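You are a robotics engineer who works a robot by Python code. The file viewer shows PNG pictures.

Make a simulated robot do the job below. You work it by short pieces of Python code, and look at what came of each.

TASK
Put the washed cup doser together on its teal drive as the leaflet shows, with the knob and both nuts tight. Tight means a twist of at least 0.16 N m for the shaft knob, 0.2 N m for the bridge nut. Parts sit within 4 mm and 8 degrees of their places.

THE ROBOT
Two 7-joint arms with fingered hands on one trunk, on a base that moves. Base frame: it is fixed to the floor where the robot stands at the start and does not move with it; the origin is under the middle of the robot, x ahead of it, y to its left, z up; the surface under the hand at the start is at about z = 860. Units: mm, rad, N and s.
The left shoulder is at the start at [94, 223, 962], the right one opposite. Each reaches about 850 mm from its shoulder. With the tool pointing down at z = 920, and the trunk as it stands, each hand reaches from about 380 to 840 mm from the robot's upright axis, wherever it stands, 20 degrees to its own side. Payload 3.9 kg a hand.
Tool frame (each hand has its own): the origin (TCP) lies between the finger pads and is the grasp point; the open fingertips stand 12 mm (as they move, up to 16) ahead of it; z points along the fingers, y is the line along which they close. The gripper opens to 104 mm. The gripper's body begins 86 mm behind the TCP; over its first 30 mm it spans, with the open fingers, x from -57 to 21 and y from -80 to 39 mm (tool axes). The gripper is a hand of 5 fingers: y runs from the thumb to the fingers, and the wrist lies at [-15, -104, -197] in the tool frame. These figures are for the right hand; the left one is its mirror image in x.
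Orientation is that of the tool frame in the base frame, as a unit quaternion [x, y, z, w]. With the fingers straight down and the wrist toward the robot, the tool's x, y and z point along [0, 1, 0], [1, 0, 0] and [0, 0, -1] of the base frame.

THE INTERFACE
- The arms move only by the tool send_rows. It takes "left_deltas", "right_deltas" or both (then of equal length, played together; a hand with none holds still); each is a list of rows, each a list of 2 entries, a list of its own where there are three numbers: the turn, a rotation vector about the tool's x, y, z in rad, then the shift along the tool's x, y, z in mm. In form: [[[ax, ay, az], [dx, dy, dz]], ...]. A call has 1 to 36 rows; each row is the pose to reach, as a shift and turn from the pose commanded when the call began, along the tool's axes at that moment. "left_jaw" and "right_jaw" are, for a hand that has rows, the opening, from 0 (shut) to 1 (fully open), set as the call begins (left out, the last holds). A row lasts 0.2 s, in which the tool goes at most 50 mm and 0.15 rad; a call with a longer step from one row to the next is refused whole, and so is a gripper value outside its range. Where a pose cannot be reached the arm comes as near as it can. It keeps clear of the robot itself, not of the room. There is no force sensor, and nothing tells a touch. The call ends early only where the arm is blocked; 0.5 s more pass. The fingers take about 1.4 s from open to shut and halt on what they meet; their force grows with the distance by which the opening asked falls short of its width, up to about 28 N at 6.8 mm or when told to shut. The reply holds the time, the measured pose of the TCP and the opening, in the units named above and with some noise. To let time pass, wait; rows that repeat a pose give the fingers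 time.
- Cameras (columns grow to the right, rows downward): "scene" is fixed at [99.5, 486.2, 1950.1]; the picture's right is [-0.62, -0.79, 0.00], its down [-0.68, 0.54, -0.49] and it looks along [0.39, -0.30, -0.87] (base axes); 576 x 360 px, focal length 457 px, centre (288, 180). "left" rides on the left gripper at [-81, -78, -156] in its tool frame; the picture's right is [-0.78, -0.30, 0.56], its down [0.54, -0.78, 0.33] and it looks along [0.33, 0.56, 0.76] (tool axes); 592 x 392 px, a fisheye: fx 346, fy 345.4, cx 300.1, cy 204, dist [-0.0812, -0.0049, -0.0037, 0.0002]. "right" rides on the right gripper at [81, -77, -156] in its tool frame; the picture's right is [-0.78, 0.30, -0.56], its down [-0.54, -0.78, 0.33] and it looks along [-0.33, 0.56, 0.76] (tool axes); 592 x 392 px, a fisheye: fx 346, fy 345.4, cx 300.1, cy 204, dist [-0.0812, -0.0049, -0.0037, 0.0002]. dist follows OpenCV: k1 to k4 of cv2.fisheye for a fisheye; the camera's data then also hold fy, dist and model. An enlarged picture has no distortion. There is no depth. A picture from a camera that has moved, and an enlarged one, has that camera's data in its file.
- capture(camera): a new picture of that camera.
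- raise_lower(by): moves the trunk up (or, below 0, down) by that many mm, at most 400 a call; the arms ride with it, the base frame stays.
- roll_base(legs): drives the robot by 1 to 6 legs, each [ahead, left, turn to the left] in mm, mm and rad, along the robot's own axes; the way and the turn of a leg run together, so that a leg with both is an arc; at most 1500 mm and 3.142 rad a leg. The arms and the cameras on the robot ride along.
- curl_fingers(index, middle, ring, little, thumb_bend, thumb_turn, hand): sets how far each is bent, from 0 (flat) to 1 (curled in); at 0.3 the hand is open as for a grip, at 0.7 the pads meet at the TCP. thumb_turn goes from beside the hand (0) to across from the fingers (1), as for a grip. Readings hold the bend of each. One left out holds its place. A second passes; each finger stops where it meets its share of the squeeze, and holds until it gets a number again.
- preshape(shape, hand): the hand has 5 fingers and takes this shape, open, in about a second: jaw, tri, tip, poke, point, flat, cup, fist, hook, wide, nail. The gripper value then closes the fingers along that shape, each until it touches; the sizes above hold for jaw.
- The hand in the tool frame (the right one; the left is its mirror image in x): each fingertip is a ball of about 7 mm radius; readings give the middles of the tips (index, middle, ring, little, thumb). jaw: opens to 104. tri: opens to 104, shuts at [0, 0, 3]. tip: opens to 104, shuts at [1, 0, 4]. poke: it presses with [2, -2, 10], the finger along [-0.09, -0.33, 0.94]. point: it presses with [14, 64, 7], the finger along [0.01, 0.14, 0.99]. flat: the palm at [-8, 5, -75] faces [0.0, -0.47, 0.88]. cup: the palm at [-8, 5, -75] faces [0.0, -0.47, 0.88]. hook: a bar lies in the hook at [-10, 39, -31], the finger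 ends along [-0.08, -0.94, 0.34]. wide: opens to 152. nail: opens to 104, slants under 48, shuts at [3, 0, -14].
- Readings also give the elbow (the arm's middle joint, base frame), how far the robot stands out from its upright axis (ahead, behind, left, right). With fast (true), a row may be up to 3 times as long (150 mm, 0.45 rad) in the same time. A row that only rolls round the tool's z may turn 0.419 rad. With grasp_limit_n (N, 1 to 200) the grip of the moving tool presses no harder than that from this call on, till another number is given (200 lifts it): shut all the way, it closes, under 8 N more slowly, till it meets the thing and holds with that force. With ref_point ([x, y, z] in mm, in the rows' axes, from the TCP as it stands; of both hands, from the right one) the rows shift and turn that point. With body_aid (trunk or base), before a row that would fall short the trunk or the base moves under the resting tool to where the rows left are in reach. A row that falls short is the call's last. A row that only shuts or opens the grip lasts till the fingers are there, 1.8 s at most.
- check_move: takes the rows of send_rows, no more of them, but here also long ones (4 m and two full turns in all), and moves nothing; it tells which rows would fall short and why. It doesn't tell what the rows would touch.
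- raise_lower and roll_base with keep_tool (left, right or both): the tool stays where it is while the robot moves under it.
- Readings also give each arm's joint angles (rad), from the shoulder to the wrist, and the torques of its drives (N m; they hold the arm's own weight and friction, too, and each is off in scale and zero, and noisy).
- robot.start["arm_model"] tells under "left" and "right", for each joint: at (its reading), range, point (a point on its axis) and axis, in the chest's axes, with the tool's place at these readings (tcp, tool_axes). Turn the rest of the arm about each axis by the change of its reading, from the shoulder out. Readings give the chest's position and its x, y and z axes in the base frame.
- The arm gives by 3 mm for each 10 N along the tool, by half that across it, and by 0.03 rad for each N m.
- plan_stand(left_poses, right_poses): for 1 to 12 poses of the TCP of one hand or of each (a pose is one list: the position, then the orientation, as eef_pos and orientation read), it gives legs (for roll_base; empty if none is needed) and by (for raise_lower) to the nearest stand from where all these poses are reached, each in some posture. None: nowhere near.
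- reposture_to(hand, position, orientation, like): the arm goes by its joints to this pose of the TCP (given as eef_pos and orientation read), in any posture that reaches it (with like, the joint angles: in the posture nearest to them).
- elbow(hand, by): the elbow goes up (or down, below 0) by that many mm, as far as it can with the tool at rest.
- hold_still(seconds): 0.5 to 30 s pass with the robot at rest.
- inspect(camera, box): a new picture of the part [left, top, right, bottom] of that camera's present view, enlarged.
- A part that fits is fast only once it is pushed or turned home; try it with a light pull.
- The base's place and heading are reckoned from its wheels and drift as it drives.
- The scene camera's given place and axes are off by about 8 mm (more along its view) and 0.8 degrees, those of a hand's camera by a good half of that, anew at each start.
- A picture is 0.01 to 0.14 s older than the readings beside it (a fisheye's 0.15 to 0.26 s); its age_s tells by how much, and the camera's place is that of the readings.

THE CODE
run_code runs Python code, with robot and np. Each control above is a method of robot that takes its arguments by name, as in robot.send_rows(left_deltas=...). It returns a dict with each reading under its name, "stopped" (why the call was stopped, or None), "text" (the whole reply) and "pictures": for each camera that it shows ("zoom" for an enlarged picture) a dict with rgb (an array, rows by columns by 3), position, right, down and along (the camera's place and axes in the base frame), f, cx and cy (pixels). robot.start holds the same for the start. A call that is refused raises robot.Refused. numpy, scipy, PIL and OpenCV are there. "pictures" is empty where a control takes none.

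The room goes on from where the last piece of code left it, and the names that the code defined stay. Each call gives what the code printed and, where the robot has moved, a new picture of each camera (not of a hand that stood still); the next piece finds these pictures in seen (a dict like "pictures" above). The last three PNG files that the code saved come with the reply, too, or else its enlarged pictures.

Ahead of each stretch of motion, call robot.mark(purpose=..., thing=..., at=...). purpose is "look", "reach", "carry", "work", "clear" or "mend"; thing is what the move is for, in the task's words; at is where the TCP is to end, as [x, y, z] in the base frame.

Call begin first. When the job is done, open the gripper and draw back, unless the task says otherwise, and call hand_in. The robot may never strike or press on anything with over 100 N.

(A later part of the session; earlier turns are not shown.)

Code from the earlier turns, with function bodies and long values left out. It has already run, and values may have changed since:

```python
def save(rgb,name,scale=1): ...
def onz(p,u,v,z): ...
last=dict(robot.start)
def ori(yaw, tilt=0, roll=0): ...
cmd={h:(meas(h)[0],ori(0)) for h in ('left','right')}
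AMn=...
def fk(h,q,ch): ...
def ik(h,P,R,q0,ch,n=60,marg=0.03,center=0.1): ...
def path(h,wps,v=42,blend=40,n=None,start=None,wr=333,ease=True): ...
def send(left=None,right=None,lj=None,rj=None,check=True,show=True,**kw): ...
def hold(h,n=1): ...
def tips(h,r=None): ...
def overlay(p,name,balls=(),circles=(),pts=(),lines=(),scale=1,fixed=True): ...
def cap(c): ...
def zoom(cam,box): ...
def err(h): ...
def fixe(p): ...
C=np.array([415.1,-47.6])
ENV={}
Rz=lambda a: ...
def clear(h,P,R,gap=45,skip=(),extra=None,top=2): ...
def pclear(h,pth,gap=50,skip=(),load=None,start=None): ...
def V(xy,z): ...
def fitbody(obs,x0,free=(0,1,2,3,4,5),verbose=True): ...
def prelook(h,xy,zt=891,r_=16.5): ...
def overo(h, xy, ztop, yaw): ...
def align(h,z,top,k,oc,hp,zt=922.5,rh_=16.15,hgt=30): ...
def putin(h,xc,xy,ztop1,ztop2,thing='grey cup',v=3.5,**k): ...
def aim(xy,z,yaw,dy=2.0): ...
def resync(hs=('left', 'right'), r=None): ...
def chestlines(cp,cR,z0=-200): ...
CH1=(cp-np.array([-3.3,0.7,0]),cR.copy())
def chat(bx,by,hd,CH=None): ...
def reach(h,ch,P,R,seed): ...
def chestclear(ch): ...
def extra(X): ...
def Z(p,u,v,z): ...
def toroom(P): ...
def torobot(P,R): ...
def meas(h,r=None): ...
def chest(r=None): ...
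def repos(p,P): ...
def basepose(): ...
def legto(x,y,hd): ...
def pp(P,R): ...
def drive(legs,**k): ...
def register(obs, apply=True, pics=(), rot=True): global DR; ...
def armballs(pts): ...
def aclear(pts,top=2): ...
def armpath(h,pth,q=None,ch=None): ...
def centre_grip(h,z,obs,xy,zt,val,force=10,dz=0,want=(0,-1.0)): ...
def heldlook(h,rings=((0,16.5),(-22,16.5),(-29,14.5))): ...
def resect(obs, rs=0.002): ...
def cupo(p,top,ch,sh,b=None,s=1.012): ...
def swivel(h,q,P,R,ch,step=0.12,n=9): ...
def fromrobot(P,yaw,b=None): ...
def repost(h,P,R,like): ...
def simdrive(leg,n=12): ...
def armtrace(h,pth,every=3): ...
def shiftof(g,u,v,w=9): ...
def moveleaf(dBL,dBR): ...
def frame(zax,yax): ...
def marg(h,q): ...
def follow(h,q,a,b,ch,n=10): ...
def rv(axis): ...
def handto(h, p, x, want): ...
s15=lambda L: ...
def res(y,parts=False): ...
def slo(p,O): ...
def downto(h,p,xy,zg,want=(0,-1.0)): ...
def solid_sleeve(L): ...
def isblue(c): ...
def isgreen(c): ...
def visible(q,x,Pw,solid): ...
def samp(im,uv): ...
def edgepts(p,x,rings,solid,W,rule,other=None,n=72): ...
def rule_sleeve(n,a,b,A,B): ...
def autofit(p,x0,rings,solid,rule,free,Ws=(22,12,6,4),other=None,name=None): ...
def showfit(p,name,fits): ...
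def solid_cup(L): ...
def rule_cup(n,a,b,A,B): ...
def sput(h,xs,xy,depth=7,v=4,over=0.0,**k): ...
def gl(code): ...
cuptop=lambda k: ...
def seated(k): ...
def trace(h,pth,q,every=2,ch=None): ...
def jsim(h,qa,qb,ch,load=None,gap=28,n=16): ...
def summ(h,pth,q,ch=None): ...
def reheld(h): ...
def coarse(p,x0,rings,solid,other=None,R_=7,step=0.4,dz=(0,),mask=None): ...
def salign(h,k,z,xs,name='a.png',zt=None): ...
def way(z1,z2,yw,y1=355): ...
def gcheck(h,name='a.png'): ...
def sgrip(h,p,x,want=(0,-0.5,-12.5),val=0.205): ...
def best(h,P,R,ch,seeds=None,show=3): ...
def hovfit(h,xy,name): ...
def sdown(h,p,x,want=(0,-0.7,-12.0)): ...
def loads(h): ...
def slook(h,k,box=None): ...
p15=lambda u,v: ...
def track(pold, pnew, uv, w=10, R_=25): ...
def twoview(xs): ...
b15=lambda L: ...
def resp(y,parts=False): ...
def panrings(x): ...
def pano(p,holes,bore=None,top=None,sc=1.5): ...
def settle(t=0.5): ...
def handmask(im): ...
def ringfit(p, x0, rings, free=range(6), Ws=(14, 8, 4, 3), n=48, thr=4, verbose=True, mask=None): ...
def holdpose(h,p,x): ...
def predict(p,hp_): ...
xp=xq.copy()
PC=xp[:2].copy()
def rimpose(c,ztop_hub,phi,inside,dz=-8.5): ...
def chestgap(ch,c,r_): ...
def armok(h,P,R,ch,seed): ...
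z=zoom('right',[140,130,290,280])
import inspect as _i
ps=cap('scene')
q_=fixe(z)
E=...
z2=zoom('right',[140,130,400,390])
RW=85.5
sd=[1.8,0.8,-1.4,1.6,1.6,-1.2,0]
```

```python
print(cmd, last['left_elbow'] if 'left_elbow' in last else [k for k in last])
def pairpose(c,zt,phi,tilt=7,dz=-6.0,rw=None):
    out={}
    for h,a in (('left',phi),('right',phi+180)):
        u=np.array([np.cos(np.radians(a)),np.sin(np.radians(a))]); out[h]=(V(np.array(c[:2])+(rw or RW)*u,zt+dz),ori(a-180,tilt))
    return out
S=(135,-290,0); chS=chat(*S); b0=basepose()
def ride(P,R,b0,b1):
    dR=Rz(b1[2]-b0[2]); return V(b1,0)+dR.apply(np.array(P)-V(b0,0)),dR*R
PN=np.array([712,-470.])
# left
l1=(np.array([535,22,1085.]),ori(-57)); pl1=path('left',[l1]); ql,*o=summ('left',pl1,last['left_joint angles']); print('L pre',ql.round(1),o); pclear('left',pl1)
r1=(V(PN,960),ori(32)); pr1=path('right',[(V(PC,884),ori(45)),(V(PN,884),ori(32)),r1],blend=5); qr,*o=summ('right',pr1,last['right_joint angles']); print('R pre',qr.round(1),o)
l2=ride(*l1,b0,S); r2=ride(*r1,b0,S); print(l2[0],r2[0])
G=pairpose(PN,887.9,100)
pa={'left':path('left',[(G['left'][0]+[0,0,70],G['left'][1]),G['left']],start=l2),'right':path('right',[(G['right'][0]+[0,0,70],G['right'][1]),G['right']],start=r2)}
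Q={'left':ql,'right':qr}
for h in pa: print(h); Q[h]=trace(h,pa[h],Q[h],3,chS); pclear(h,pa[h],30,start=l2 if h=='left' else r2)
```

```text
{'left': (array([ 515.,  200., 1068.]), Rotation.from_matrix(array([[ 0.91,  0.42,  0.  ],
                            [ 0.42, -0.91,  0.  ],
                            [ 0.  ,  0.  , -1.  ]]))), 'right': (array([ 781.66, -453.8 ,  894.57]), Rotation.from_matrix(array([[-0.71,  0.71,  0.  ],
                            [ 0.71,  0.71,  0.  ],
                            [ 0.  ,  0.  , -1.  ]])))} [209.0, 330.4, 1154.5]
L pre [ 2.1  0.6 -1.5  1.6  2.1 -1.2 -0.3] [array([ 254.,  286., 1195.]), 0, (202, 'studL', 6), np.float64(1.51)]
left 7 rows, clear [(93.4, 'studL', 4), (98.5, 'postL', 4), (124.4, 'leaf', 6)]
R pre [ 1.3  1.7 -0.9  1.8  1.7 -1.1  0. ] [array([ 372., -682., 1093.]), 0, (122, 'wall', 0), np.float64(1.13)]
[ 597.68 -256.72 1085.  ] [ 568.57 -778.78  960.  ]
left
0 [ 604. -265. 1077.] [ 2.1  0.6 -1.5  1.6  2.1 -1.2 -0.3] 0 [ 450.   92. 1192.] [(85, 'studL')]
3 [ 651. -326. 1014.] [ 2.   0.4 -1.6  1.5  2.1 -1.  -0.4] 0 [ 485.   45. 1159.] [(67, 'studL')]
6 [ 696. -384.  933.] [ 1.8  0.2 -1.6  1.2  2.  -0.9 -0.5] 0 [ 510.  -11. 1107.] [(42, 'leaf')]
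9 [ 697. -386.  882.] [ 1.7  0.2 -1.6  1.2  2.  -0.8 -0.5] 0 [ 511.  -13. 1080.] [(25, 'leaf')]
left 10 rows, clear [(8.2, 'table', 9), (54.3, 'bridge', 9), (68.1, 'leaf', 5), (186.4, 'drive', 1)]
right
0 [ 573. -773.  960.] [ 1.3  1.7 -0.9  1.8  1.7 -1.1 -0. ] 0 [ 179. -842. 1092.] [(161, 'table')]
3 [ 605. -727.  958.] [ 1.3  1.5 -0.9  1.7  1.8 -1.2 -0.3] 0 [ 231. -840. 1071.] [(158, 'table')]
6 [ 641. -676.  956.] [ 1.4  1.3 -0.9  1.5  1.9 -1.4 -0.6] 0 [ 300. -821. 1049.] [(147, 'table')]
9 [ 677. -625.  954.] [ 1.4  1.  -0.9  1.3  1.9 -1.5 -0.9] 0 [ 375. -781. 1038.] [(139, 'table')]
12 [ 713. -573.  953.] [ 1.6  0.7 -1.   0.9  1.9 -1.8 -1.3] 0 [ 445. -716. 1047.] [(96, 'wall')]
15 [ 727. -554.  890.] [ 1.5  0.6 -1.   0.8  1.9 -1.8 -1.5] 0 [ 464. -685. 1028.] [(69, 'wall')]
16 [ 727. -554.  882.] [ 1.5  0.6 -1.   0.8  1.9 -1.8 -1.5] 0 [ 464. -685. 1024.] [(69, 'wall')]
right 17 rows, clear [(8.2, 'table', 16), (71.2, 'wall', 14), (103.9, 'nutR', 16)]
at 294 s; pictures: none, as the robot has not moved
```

```python
print(meas('right')[0],err('right'),tips('right').round(1))
zs=zoom('scene',[400,0,576,176])
overlay(ps,'b.png',pts=[(179,-842,1092),(300,-821,1049),(464,-685,1024),(568,-779,960),(568,-779,861),(300,-821,861),(179,-842,861)],scale=2)
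save(zs['rgb'],'a.png',1.5)
```

```text
[ 783.72 -453.66  899.9 ] [2.06 0.14 5.33] [[ 782.4 -443.5  896.6]
 [ 795.5 -454.5  896.9]
 [ 795.6 -476.9  957.4]
 [ 801.8 -485.4  964.1]
 [ 780.8 -456.5  898.4]]
at 294 s; pictures: b.png, a.png
```

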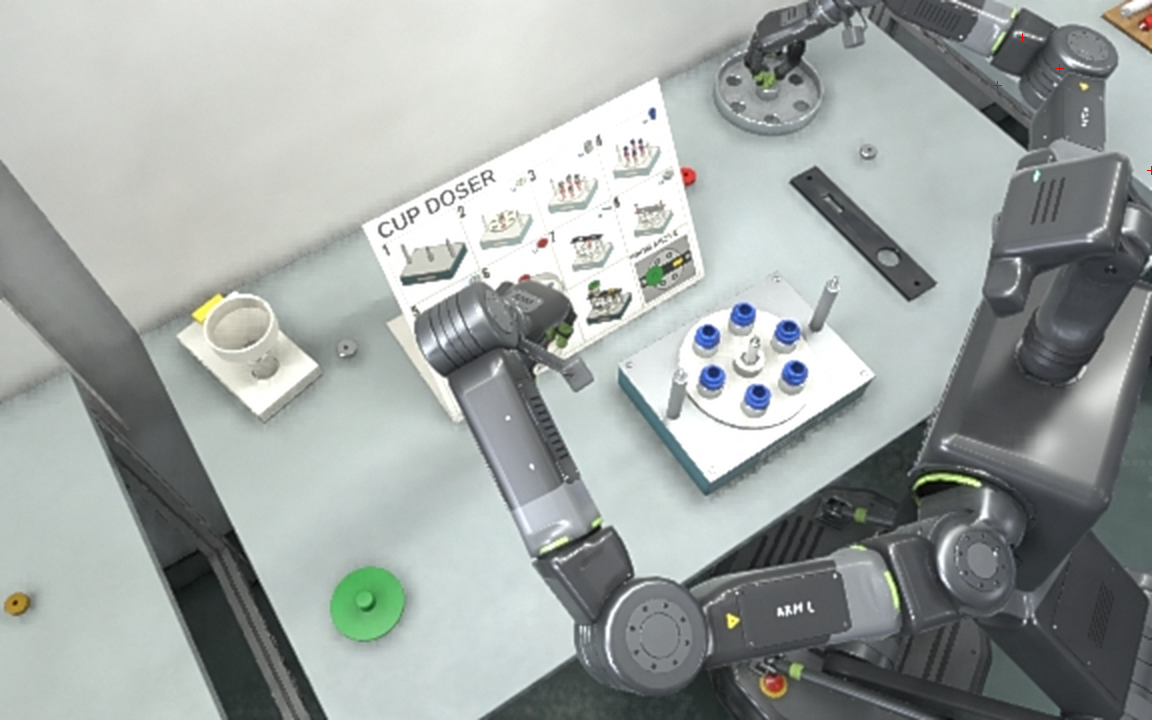

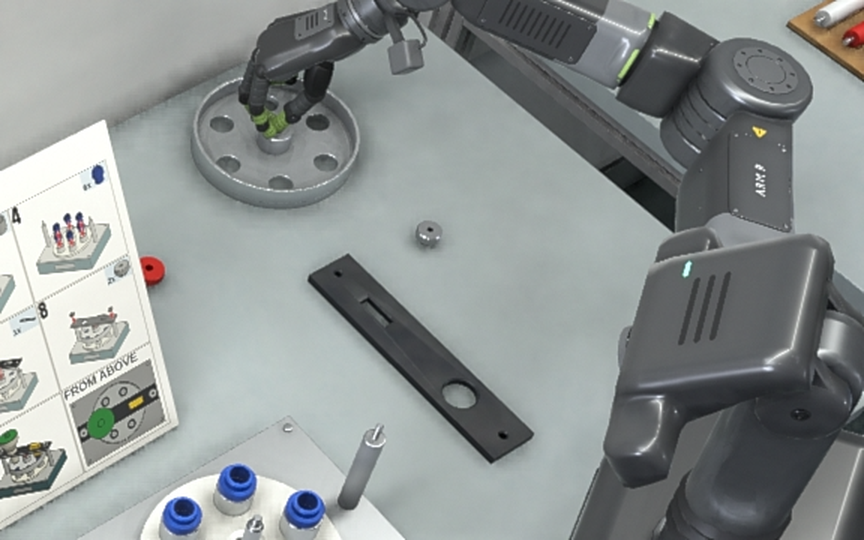

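```python
PN=np.array([712,-488.])
g=aim(PC,884.5,45)
robot.mark(purpose='mend',thing='pan',at=torobot(*g)[0].tolist())
up=(g[0]+[0,0,19],g[1])
prr=[(np.array([783,-454,901.]),g[1]),up,up,up]+path('right',[g],start=up,n=4)+[g]
r=send(left=path('left',[l1],n=9),right=prr,rj=0.52)
print(tips('right').round(1))
```

```text
clock 297.5 stopped None base [130.6, -190.1, 0.411] chest [142.6, -186.9, 1081.1]
left [ 537.34   21.22 1083.  ] err [ 2.34 -0.78 -2.  ] [-0.11 -0.03 -0.47] gap 44.3 q [ 2.12  0.58 -1.5   1.61  2.14 -1.23 -0.33]
right [ 793.19 -456.85  884.5 ] err [3.34 0.31 0.  ] [ 0.11 -0.04  0.12] gap 55.5 q [ 1.31  1.41 -1.09  1.44  1.76 -1.05 -0.43]
[[ 810.6 -425.9  880.7]
 [ 824.  -437.3  881.8]
 [ 804.9 -479.6  940.1]
 [ 812.7 -488.7  946.2]
 [ 769.4 -481.7  881.1]]
at 298 s; pictures: scene, right, left
```

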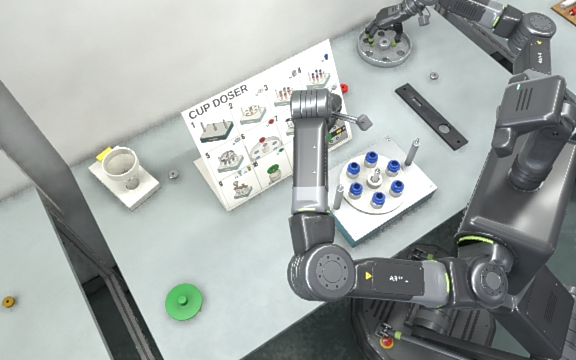

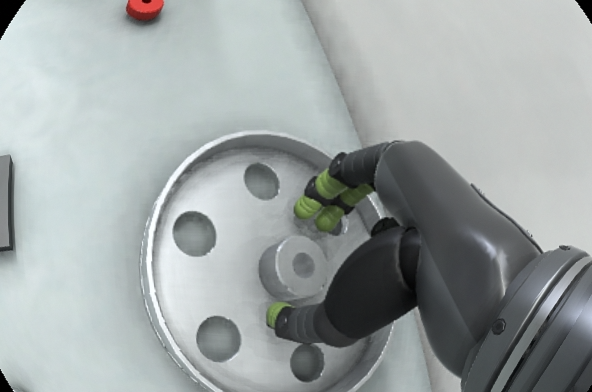

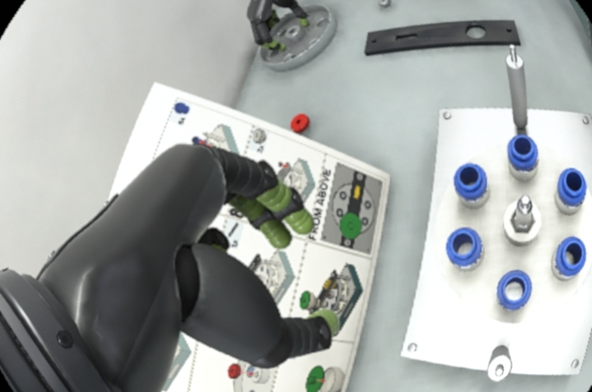

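```python
g2=aim(PN,884.5,32)
robot.mark(purpose='mend',thing='pan',at=torobot(*g2)[0].tolist())
r=send(right=hold('right',1),rj=0.25,grasp_limit_n=12,show=False); print(r['right_finger_gap'])
r=send(right=path('right',[g2],v=16)+[g2])
z3=zoom('right',[130,120,410,392]); save(z3['rgb'],'a.png',1.5)
```

```text
25.4
clock 301.6 stopped None base [130.6, -190.2, 0.411] chest [141.7, -187.5, 1082.0]
left [ 537.44   20.72 1082.9 ] err [ 2.44 -1.28 -2.1 ] [-0.11 -0.03 -0.47] gap 44.3 q [ 2.12  0.58 -1.5   1.61  2.14 -1.23 -0.33]
right [ 718.08 -487.51  883.1 ] err [ 4.39 -0.57 -1.4 ] [ 0.24 -0.27  0.04] gap 26.8 q [ 1.22  1.72 -1.14  1.81  1.67 -0.86 -0.07]
at 302 s; pictures: scene, right, a.png
```

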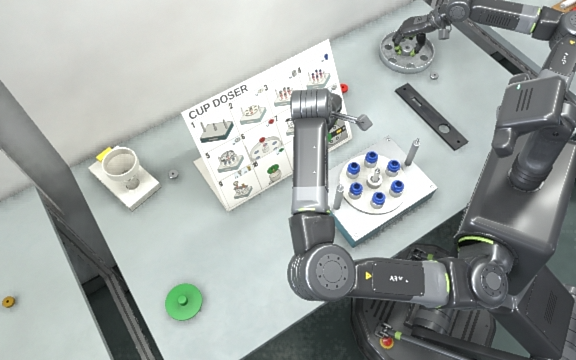

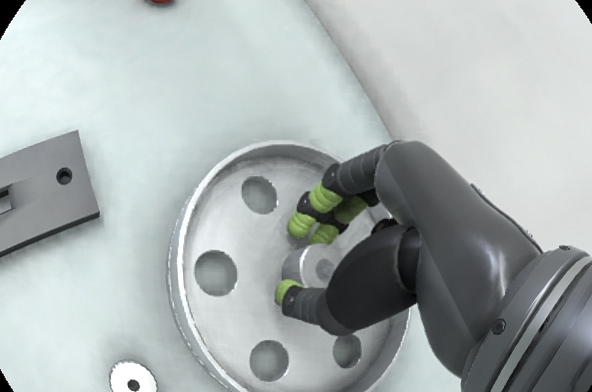

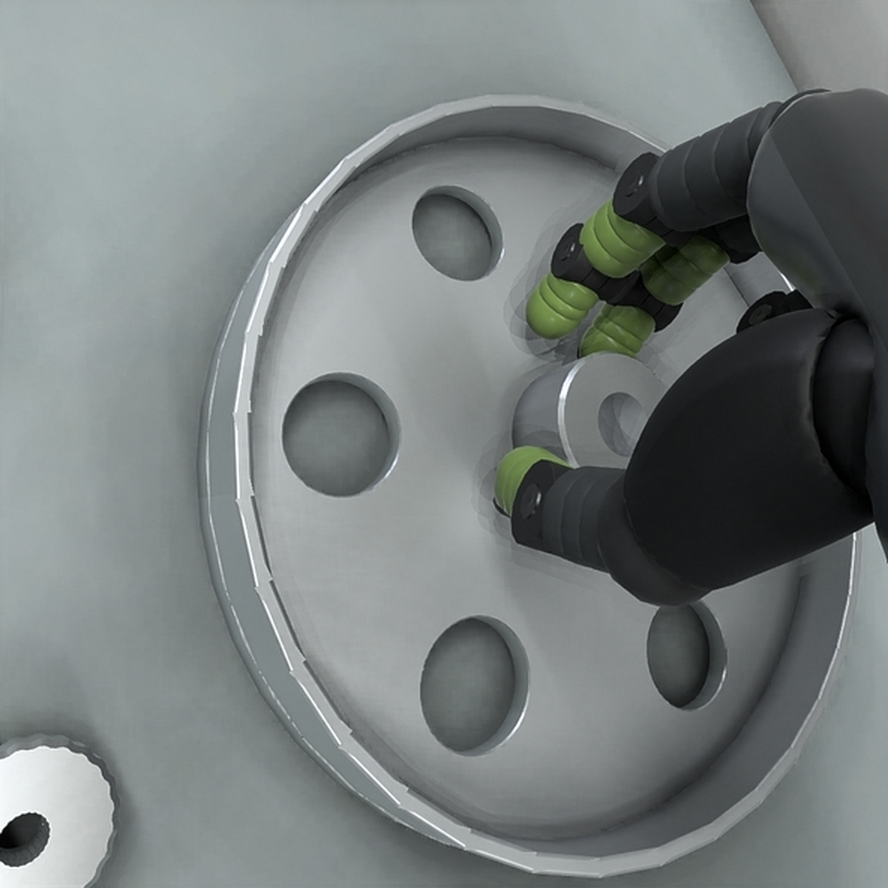

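```python
o=pano(z3,{1:(412,186,503,281),2:(283,372,400,497),3:(421,616,528,756),4:(647,None,726,711)})
xq,_=fitbody(o,[725,-480,887.9,0,0,20],free=(0,1,5))
xq2,_=fitbody(o,xq,free=(0,1,2,5))
print(tips('right').round(1))
```

```text
fit [ 724.68 -499.46  887.9     0.      0.     28.34] res [[-1, 212, -214, -1], [-2, 19, -17, 2], [1, -56, 60, 2], [1, 0, -87, 1]]
fit [ 726.34 -500.86  883.04    0.      0.     28.41] res [[-1, 210, -207, 5], [0, 19, -12, 4], [0, -58, 61, 0], [-2, 0, -87, 0]]
[[ 731.  -469.1  878.8]
 [ 739.  -484.9  879.4]
 [ 724.6 -512.4  938.1]
 [ 730.9 -523.1  944.9]
 [ 700.3 -498.5  879.9]]
at 302 s; pictures: none, as the robot has not moved
```

```python
o=pano(z3,{1:(412,503,186,281),2:(283,400,372,497),3:(421,528,616,756),4:(647,726,None,711)})
xq,_=fitbody(o,[725,-490,887.9,0,0,25],free=(0,1,5))
xq2,_=fitbody(o,xq,free=(0,1,2,5))
overlay(z3,'a.png',lines=panrings(xq)[-6:],circles=[(V(xq[:2],885),87),(V(xq[:2],887.5),17.85)],pts=tips('right'),scale=1.5)
```

```text
fit [ 724.74 -499.3   887.9     0.      0.     27.97] res [[0, 1, -3, -2], [-2, 0, 0, 0], [-1, 2, 1, 1], [1, 1, 0, 1]]
fit [ 725.53 -499.74  886.14    0.      0.     27.93] res [[0, 1, -1, 0], [0, 0, 1, 0], [-1, 1, 0, 0], [-1, 0, 0, 0]]
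at 302 s; pictures: a.png
```

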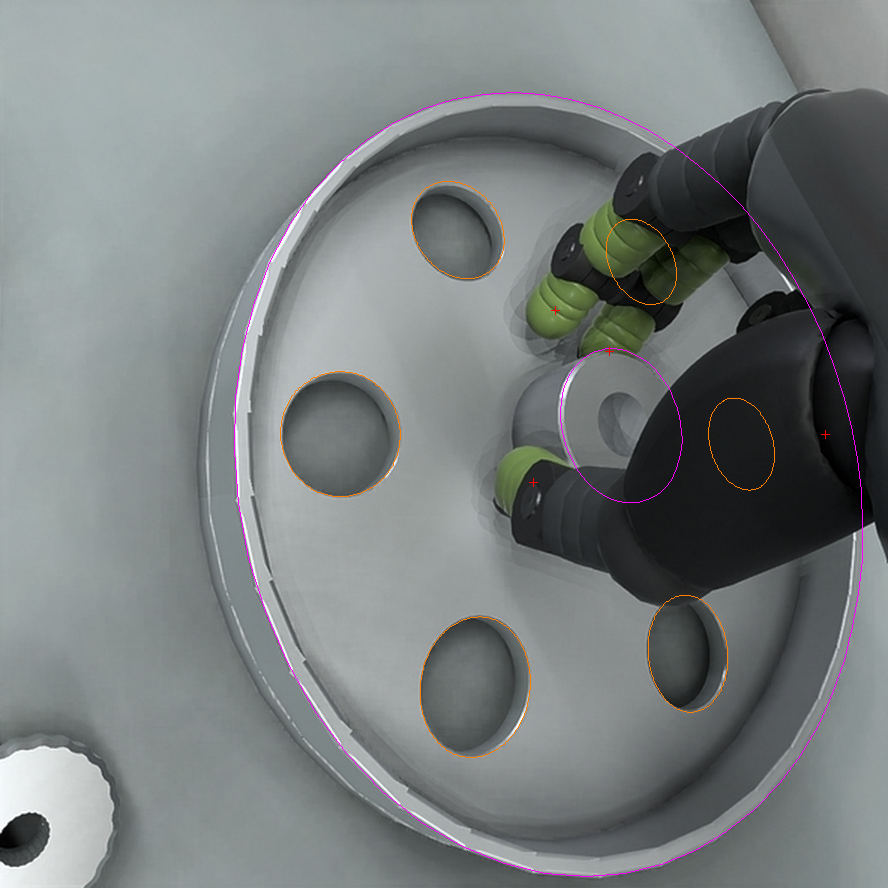

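```python
import linecache
N=[]
for n in range(1,300):
    L=linecache.getlines('code%d'%n)
    if L: N.append(n)
print(N[0],N[-1])
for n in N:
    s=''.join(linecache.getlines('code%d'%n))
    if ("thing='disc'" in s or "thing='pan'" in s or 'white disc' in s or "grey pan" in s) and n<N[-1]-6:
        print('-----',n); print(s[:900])
```

```text
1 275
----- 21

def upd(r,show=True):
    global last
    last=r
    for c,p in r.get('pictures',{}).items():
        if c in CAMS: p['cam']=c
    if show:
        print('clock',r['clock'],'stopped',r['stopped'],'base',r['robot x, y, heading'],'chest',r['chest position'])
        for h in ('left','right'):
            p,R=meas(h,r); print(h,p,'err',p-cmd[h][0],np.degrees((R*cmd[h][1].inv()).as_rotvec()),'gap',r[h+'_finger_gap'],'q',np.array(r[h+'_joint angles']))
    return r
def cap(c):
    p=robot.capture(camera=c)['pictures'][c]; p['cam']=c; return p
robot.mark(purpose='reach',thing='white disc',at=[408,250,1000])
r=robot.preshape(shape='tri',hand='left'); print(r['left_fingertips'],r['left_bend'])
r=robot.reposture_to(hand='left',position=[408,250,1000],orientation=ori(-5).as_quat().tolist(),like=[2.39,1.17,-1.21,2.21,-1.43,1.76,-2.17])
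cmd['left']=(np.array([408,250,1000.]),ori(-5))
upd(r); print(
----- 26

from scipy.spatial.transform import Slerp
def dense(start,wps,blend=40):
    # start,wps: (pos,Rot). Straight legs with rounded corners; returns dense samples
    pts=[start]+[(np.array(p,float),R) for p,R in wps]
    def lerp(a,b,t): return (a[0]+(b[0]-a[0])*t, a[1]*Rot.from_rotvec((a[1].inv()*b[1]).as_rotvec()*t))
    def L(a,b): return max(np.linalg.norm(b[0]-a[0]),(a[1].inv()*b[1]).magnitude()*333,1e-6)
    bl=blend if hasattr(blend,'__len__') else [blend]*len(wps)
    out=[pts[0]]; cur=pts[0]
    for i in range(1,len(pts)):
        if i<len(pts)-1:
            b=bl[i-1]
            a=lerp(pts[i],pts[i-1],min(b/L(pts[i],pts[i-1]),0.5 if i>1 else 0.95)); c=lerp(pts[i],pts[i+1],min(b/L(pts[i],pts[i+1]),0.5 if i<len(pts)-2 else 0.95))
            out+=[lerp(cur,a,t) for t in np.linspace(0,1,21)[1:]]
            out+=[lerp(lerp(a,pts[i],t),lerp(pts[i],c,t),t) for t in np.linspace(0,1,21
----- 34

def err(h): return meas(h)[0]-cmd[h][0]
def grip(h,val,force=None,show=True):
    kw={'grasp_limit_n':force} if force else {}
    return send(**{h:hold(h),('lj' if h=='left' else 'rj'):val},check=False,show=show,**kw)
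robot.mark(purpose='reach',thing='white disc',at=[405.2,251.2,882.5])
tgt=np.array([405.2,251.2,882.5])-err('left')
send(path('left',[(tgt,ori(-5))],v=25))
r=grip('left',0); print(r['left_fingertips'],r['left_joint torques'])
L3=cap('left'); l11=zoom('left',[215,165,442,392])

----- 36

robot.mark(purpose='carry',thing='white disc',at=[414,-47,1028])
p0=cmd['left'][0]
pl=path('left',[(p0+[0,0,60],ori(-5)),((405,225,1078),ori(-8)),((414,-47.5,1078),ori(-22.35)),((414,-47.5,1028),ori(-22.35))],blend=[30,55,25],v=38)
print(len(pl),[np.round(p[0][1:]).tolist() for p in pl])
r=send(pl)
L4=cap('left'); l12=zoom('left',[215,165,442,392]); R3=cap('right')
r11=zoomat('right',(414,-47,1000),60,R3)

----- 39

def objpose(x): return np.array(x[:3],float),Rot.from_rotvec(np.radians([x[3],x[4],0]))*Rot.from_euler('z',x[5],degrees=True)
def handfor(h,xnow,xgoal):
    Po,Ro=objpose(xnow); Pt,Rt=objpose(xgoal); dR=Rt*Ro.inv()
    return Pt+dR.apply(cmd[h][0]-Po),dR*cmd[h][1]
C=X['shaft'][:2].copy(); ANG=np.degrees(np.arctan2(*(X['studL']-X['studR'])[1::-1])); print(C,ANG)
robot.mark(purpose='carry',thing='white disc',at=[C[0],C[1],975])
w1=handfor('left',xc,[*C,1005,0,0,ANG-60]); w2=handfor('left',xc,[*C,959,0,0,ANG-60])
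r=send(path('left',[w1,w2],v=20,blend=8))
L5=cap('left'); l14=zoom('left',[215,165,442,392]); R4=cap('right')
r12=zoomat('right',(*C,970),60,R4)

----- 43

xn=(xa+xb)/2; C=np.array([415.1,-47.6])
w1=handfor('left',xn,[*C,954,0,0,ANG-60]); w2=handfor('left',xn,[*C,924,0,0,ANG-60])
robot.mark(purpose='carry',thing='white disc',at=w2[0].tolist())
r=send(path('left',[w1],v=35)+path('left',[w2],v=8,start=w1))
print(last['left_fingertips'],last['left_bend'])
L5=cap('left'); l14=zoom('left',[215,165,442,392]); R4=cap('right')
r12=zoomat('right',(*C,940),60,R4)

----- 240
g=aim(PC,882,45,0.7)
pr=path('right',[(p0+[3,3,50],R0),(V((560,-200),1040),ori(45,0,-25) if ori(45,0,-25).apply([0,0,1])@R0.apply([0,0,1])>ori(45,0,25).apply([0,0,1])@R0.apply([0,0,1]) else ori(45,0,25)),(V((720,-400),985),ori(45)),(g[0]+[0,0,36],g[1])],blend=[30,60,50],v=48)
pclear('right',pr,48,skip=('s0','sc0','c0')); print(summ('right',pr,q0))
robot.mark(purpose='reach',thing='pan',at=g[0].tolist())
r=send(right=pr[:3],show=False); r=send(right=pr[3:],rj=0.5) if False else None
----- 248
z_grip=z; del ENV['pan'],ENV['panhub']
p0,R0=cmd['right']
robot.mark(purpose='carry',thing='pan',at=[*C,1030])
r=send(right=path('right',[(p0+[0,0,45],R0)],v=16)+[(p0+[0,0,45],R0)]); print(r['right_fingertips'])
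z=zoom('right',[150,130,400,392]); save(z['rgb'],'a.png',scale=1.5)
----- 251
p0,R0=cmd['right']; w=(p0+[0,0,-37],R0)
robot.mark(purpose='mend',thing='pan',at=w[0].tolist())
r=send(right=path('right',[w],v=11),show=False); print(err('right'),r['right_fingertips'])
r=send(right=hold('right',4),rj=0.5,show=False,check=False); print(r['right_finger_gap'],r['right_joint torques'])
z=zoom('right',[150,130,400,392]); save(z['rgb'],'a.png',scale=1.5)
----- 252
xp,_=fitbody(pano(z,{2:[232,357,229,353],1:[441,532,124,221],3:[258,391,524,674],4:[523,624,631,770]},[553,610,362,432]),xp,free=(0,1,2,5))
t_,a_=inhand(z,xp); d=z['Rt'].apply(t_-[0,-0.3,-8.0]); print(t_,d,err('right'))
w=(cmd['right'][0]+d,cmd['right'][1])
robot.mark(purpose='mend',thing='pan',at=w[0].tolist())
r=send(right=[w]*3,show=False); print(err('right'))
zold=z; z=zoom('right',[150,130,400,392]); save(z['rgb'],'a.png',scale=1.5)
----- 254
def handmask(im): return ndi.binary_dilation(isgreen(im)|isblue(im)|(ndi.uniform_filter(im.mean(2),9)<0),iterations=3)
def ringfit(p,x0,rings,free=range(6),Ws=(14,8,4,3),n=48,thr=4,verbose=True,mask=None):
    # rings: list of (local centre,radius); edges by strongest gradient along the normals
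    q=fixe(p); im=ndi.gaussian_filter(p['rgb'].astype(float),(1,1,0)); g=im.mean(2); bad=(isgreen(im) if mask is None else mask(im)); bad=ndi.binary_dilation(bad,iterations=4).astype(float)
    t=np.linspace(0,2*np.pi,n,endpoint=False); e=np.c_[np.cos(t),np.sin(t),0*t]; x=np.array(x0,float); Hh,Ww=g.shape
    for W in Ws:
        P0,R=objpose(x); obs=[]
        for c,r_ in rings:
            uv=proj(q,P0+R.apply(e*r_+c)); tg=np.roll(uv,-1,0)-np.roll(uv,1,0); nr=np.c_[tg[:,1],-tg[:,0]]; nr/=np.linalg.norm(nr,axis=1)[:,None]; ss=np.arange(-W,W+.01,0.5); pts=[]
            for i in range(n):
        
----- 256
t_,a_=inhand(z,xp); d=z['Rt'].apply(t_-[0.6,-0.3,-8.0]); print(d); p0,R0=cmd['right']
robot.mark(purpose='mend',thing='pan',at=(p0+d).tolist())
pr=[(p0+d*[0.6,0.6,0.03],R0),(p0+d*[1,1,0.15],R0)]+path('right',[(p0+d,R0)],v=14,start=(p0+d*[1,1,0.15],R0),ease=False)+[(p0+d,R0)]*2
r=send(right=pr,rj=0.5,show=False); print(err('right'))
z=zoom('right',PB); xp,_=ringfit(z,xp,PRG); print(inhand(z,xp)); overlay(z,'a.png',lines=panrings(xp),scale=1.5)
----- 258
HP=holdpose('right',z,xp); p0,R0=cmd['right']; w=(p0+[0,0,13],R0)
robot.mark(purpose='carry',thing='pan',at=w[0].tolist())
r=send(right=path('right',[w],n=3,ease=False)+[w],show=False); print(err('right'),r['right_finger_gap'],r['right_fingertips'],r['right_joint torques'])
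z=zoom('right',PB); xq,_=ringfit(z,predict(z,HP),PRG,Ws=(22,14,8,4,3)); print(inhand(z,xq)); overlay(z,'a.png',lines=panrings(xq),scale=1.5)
at 302 s; pictures: none, as the robot has not moved
```

```python
xp=xq.copy(); PC=xp[:2].copy()
print([ (k,last[k]) for k in last if 'stand' in k or 'out' in k])
def pairpose(c,zt,phi,tilt=5,dz=-6.0,rw=None,roll=(0,0),skew=(0,0)):
    out={}
    for i,(h,a) in enumerate((('left',phi),('right',phi+180))):
        u=np.array([np.cos(np.radians(a)),np.sin(np.radians(a))]); out[h]=(V(np.array(c[:2])+(rw or RW)*u,zt+dz),ori(a-180+skew[i],tilt,roll[i]))
    return out
print(ori(112,0,10).apply([0,0,1]))
sd=[1.8,0.8,-1.4,1.6,1.6,-1.2,0]
for S in [(135,-290,0),(135,-300,6),(135,-300,12),(150,-300,6)]:
    ch=chat(*S); print('stand',S)
    for tilt,roll,skew in ((0,0,0),(0,-8,0),(0,8,0),(0,0,-8),(5,-8,-8),(5,8,-8)):
        P,R=pairpose(PC,887.9,112,tilt,roll=(0,roll),skew=(0,skew))['right']; q,e,pts=ik('right',P,R,sd,ch,n=40)
        print('  ',tilt,roll,skew,f"q{q.round(1).tolist()} e{e:.0f} el{pts[3].round()} {aclear(pts,1)} {clear('right',P,R,25,skip=('table',),top=1)}")
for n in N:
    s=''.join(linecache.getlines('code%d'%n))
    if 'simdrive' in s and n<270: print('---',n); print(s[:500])
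```

```text
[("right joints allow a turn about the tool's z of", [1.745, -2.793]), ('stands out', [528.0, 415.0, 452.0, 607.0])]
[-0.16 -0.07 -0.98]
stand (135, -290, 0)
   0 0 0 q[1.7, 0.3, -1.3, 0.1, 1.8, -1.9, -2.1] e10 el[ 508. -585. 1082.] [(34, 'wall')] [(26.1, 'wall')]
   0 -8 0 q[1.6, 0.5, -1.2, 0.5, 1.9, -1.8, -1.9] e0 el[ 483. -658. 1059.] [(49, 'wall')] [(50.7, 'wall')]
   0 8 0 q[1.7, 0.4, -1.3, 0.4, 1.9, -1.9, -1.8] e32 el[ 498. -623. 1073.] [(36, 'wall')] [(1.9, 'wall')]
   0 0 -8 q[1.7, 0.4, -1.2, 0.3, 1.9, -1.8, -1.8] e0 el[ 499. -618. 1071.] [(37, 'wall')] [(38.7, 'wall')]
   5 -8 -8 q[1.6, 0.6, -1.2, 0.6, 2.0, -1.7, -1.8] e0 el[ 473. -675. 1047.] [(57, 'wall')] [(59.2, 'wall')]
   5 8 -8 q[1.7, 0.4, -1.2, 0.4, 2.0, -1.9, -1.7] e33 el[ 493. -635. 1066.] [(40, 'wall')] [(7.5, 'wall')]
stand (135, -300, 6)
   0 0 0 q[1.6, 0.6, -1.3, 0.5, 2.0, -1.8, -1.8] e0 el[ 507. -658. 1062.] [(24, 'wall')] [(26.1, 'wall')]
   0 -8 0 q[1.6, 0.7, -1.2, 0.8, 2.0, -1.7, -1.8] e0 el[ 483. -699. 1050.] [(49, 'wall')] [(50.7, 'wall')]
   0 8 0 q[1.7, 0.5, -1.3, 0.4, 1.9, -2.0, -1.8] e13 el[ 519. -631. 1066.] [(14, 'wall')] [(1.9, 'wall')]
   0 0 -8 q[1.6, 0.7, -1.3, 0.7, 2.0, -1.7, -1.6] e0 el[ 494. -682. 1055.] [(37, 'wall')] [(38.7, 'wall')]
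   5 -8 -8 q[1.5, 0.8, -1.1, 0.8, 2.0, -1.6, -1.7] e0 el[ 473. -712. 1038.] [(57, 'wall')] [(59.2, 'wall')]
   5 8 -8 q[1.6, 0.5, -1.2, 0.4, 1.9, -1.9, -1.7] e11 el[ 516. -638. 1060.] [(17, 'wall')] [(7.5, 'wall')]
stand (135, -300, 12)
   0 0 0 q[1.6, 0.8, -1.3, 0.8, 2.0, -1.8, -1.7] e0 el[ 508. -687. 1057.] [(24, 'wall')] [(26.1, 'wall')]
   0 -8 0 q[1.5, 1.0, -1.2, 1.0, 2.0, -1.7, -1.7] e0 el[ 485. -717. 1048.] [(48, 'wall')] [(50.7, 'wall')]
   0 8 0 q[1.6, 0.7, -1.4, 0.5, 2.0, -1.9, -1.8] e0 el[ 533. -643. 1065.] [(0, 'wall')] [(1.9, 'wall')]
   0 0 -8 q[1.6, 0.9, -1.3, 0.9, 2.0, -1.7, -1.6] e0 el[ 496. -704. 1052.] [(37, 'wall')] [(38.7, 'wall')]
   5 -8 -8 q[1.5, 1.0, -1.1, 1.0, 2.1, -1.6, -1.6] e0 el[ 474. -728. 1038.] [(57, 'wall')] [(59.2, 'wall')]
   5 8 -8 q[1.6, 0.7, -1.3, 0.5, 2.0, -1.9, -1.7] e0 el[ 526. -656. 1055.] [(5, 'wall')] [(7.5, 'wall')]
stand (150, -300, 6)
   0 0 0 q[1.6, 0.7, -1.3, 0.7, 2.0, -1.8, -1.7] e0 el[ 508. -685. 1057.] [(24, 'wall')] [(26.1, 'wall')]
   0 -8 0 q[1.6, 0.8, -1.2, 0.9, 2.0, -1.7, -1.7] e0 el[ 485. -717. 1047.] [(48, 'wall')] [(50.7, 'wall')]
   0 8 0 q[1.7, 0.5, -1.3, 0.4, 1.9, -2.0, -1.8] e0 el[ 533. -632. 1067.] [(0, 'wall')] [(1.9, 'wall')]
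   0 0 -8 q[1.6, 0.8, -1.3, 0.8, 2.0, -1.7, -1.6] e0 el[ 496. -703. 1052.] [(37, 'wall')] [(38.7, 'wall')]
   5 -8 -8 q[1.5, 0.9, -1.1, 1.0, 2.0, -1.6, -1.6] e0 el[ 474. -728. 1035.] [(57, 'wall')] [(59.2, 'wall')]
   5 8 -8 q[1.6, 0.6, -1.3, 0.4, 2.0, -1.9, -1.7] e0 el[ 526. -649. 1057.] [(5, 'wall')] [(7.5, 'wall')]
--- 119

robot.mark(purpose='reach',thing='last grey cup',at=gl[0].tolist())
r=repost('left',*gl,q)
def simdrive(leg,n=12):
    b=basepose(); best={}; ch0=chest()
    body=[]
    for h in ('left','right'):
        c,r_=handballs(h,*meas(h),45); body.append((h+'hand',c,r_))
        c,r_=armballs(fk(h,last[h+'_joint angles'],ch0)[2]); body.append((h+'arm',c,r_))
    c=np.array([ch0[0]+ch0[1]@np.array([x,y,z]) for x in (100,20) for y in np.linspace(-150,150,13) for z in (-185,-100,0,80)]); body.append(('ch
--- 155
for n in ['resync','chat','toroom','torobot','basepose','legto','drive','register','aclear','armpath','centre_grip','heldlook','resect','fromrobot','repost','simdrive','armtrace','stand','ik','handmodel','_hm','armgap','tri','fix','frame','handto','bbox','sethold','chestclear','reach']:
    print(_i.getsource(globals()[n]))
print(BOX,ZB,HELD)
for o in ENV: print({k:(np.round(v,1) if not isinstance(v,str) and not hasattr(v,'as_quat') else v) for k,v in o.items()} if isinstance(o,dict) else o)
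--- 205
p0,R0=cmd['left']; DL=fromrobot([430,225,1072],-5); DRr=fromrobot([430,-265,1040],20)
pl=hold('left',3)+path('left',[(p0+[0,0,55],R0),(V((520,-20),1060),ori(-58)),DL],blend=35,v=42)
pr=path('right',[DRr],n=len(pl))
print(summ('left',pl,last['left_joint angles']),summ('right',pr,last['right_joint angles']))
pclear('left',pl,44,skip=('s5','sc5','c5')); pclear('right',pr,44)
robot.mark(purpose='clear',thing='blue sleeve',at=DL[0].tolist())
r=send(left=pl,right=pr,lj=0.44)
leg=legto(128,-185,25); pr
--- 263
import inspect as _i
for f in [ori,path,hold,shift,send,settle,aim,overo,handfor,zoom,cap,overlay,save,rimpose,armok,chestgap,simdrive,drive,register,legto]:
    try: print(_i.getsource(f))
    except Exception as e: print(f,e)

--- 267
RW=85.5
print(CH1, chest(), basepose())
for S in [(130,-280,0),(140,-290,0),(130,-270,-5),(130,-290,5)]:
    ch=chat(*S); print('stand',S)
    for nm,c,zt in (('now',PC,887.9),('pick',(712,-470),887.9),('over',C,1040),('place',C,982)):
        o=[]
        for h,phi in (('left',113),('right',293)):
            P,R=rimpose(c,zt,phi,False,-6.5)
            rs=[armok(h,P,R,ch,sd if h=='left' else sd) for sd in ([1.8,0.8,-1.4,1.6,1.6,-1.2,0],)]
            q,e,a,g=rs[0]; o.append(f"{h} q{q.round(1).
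at 302 s; pictures: none, as the robot has not moved
```

```python
SK=('table','shaft','hub','disc')+tuple(n for n in ENV if n[0] in 'sc' and n[-1].isdigit())
for ph in (98,102,105,108,112,118):
    G=pairpose(C,982,ph,3); print(ph,[clear(h,*G[h],14,skip=SK,top=2) for h in G])
b0=basepose()
def chain(S,ph,roll=(0,-4),tilt=3,verbose=False):
    chS=chat(*S); l2=ride(*cmd['left'],b0,S); r1=(V((715,-500),965),ori(50)); r2=ride(*r1,b0,S)
    Q={'left':np.array(last['left_joint angles']),'right':summ('right',path('right',[r1]),last['right_joint angles'])[0]}
    G=pairpose(PC,887.9,ph,tilt,roll=roll); pa={h:path(h,[(G[h][0]+[0,0,70],G[h][1]),G[h]],start=s_) for h,s_ in (('left',l2),('right',r2))}
    for h in pa:
        Q[h],*o=summ(h,pa[h],Q[h],chS); print('  pick',h,Q[h].round(1),o)
    W=[(V(PC,887.9),ph),(V(PC,960),ph),(V((600,-330),1075),ph),(V((440,-80),1075),ph-3.1),(V(C,1040),ph-3.1),(V(C,982),ph-3.1)]
    cp=path('left',[(p,Rz(a)) for p,a in W[1:]],start=(W[0][0],Rz(W[0][1])),v=48)
    for h in pa:
        pp=[pairpose(p,p[2],R.as_euler('zyx',degrees=True)[0],tilt,roll=roll)[h] for p,R in cp]
        q,*o=summ(h,pp,Q[h],chS); print('  place',h,len(pp),q.round(1),o)
        if verbose: trace(h,pp,Q[h],2,chS); pclear(h,pp,14,start=G[h],skip=('table',))
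for S in [(135,-290,0),(135,-295,4),(135,-300,8)]:
    print(S); chain(S,107)
```

```text
98 [[(7.4, 'postL'), (12.3, 'studL')], [(8.1, 'postR'), (13.4, 'studR')]]
102 [[(12.1, 'studL'), (15.2, 'postL')], [(15.9, 'postR'), (21.6, 'studR')]]
105 [[(11.5, 'studL'), (19.4, 'postL')], [(21.8, 'postR'), (27.6, 'studR')]]
108 [[(11.3, 'studL'), (20.6, 'postL')], [(27.7, 'postR'), (33.7, 'studR')]]
112 [[(13.3, 'studL'), (20.3, 'postL')], [(35.5, 'postR'), (41.7, 'studR')]]
118 [[(18.5, 'studL'), (21.2, 'postL')], [(46.2, 'postR'), (50.8, 'drive')]]
(135, -290, 0)
  pick left [ 1.8  0.1 -1.7  1.2  1.9 -0.8 -0.3] [array([ 515.,  -51., 1098.]), 0, (42, 'shaft', 9), np.float64(1.2)]
  pick right [ 1.6  0.5 -1.1  0.5  1.8 -1.8 -1.8] [array([ 485., -652., 1051.]), 0, (47, 'wall', 12), np.float64(1.89)]
  place left 18 [ 2.1  1.9 -1.6  2.3  2.3 -1.5 -0.8] [array([ 123.,  252., 1047.]), 0, (48, 'shaft', 0), np.float64(1.58)]
  place right 18 [ 1.7  0.1 -1.3  1.9  1.6 -1.2 -0. ] [array([ 516., -527., 1081.]), 0, (47, 'wall', 0), np.float64(1.9)]
(135, -295, 4)
  pick left [ 1.8  0.  -1.7  1.1  1.9 -0.8 -0.4] [array([ 500.,  -61., 1093.]), 0, (41, 'shaft', 10), np.float64(1.2)]
  pick right [ 1.5  0.7 -1.   0.7  1.9 -1.8 -1.7] [array([ 484., -681., 1037.]), 0, (47, 'wall', 12), np.float64(1.87)]
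  place left 18 [ 2.1  1.7 -1.5  2.2  2.3 -1.4 -0.8] [array([ 115.,  253., 1065.]), 0, (47, 'shaft', 0), np.float64(1.54)]
  place right 18 [ 1.7  0.2 -1.3  1.9  1.6 -1.1  0. ] [array([ 531., -525., 1085.]), 0, (47, 'wall', 0), np.float64(1.87)]
(135, -300, 8)
  pick left [ 1.8 -0.1 -1.7  1.   1.9 -0.9 -0.5] [array([ 484.,  -73., 1089.]), 0, (40, 'shaft', 10), np.float64(1.2)]
  pick right [ 1.5  0.8 -1.   0.8  1.9 -1.8 -1.7] [array([ 485., -701., 1030.]), 0, (47, 'wall', 11), np.float64(1.85)]
  place left 18 [ 2.   1.6 -1.5  2.2  2.3 -1.4 -0.9] [array([ 111.,  252., 1078.]), 0, (47, 'shaft', 0), np.float64(1.51)]
  place right 18 [ 1.7  0.2 -1.3  2.   1.6 -1.1  0.1] [array([ 547., -522., 1088.]), 0, (47, 'wall', 0), np.float64(1.85)]
at 302 s; pictures: none, as the robot has not moved
```

```python
PH=107.; TILT=3; ROLL=(0,-4)
G=pairpose(PC,887.9,PH,TILT,roll=ROLL); p0,R0=cmd['right']
pre=(G['right'][0]+[0,0,50],G['right'][1])
prr=hold('right',2)+path('right',[(p0+[3,-3,45],R0),pre],blend=20,v=45)
print(summ('right',prr,last['right_joint angles'])); pclear('right',prr,45,skip=('table',))
robot.mark(purpose='reach',thing='pan',at=torobot(*pre)[0].tolist())
r=send(right=prr,rj=0.45)
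S=(135,-295,4); leg=legto(*S); simdrive(leg); print(leg)
```

```text
(array([ 1.71,  1.21, -1.29,  0.58,  2.01, -1.98, -1.93]), array([ 498., -600., 1082.]), 0, (47, 'wall', 15), np.float64(1.98))
right 16 rows, clear [(49.5, 'wall', 15), (71.0, 'nutR', 0), (106.6, 'bridge', 0)]
clock 306.0 stopped None base [130.6, -190.1, 0.411] chest [142.2, -186.7, 1082.4]
left [ 537.54   20.92 1082.9 ] err [ 2.54 -1.08 -2.1 ] [-0.11 -0.03 -0.47] gap 44.3 q [ 2.12  0.58 -1.5   1.61  2.14 -1.23 -0.33]
right [ 752.95 -581.66  930.3 ] err [ 3.21 -0.6  -1.6 ] [ 0.23 -0.14 -0.09] gap 46.3 q [ 1.66  1.18 -1.15  0.53  1.92 -2.01 -1.95]
end [ 135. -295.    0.] [((24, np.float64(0.0)), ('chest', 'table')), ((44, np.float64(0.0)), ('rightarm', 'wall')), ((47, np.float64(0.0)), ('righthand', 'wall')), ((58, np.float64(0.0)), ('righthand', 'table')), ((76, np.float64(0.64)), ('lefthand', 'leaf')), ((90, np.float64(0.0)), ('chest', 'drive'))]
[-12.127280963720528, -106.43545115002267, -0.3312285616490775]
at 306 s; pictures: scene, right
```

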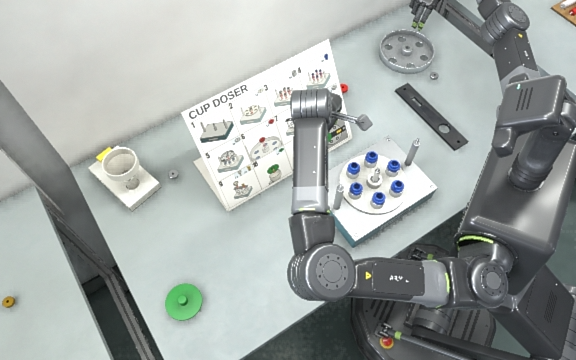

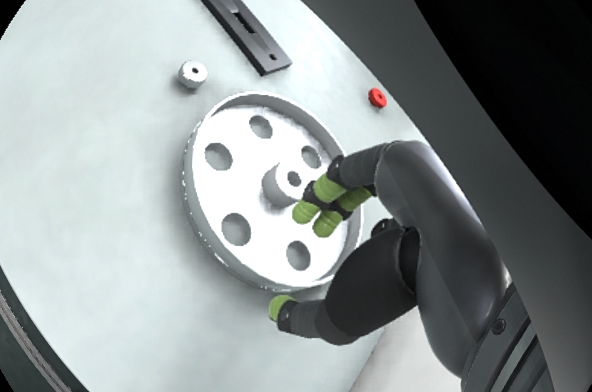

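```python
zpre=zoom('right',[160,40,420,300])
robot.mark(purpose='reach',thing='pan',at=torobot(*cmd['right'])[0].tolist())
r=drive([leg],keep_tool='right'); print(r['text'][:600])
```

```text
clock 309.2 stopped None base [145.8, -292.0, 0.085] chest [156.1, -293.5, 1081.7]
left [ 594.49 -225.46 1082.7 ] err [-0.57 -2.04 -2.3 ] [ 0.    0.   -0.53] gap 44.3 q [ 2.12  0.58 -1.5   1.61  2.14 -1.23 -0.32]
right [ 753.1  -576.56  931.1 ] err [ 3.36  4.5  -0.8 ] [-0.03  0.05  0.16] gap 46.3 q [ 1.67  0.65 -1.19  0.62  1.97 -1.84 -1.71]
[ 136.21 -291.2     4.3 ]
clock: 309.2
left_eef_pos: [603.4, -221.7, 1082.7]
left_orientation: [0.992, 0.125, 0.0, 0.0]
left_finger_gap: 44.3
left_shape: tri
left_bend: [0.53, 0.53, 0.95, 0.96, 0.52, 1.0]
left_fingertips: [[-9.2, 29.1, 4.0], [9.0, 28.8, 4.2], [24.9, -7.1, -55.0], [36.1, -7.8, -61.3], [-0.4, -31.6, 2.8]]
left_joint angles: [2.124, 0.581, -1.503, 1.611, 2.14, -1.227, -0.319]
left_joint torques: [20.24, -0.82, 5.13, -2.52, 0.15, 0.94, 0.0]
left_elbow: [419.6, 114.8, 1194.6]
right_eef_pos: [765.5, -571.2, 931.1]
right_orientation: [-0.153, 0.987, 0.031, 0.03]
right_finger_gap: 46.3
right_shape: tri
right_b
at 309 s; pictures: scene, right, left, 737_zoom.png
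```

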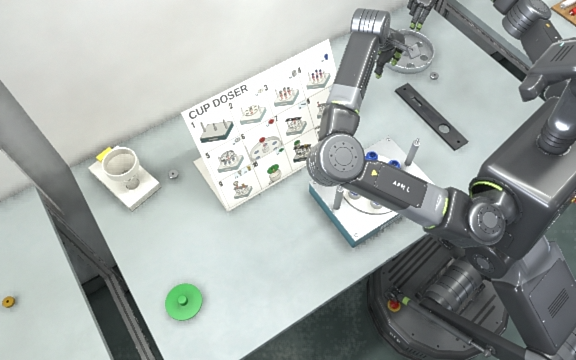

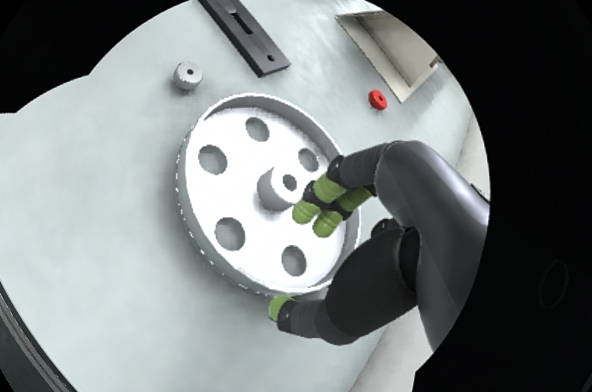

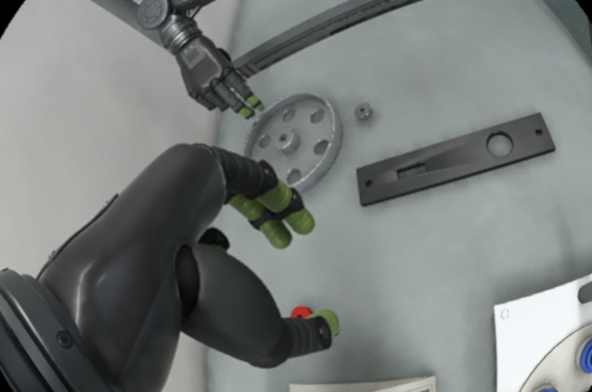

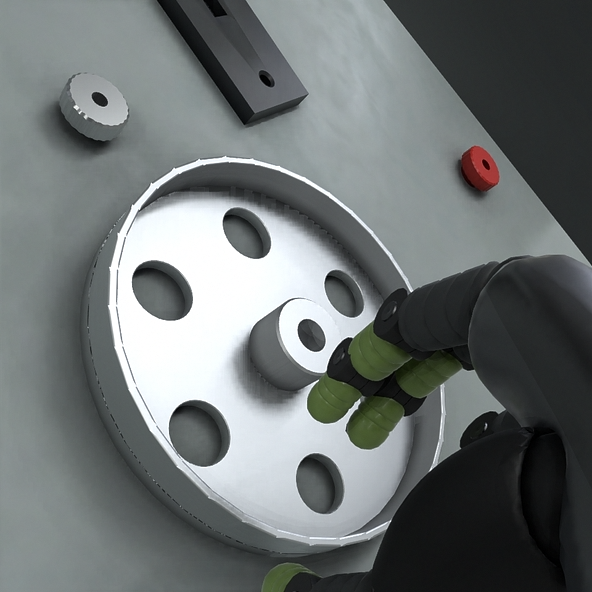

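```python
def camgap(h,P,R,pts):
    c=np.array(P)+R.apply([81 if h=='right' else -81,-77,-156]); a,b=pts[3],pts[5]; t=np.clip((c-a)@(b-a)/((b-a)@(b-a)),0,1); return round(float(np.linalg.norm(c-a-t*(b-a))))
ch=chest(); q=np.array(last['right_joint angles']); pts=fk('right',q,ch)[2]; print(pts.round(),camgap('right',*meas('right'),pts),last['right_elbow'],last['right_joint torques'])
for roll in (-4,0,-8):
  for sk in (0,-6):
    P,R=pairpose(PC,887.9,PH,TILT,roll=(0,roll),skew=(0,sk))['right']; q2,e,pts=ik('right',P,R,q,ch,n=30,center=0); print(roll,sk,q2.round(2),pts[3].round(),camgap('right',P,R,pts))
pl=cap('left'); zl=zoom('left',[330,70,570,310]); save(zl['rgb'],'a.png',1.5)
zl2=zoom('left',[420,220,592,392]); save(zl2['rgb'],'b.png',1.5)
```

```text
[[ 197. -444. 1076.]
 [ 202. -514. 1076.]
 [ 284. -567. 1074.]
 [ 488. -675. 1075.]
 [ 584. -693. 1087.]
 [ 786. -689. 1125.]
 [ 779. -654. 1083.]] 31 [498.8, -671.1, 1074.5] [17.51, 0.95, 4.96, 0.85, 0.56, 0.12, -0.12]
-4 0 [ 1.58  0.67 -1.19  0.66  1.97 -1.76 -1.75] [ 482. -682. 1049.] 38
-4 -6 [ 1.55  0.73 -1.18  0.77  1.98 -1.68 -1.62] [ 471. -698. 1044.] 39
0 0 [ 1.61  0.59 -1.22  0.5   1.95 -1.84 -1.78] [ 496. -657. 1057.] 35
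0 -6 [ 1.58  0.66 -1.2   0.64  1.97 -1.75 -1.64] [ 484. -679. 1050.] 33
-8 0 [ 1.54  0.74 -1.16  0.79  1.99 -1.69 -1.74] [ 470. -700. 1043.] 43
-8 -6 [ 1.52  0.79 -1.15  0.89  1.99 -1.6  -1.62] [ 459. -715. 1039.] 46
at 309 s; pictures: a.png, b.png
```

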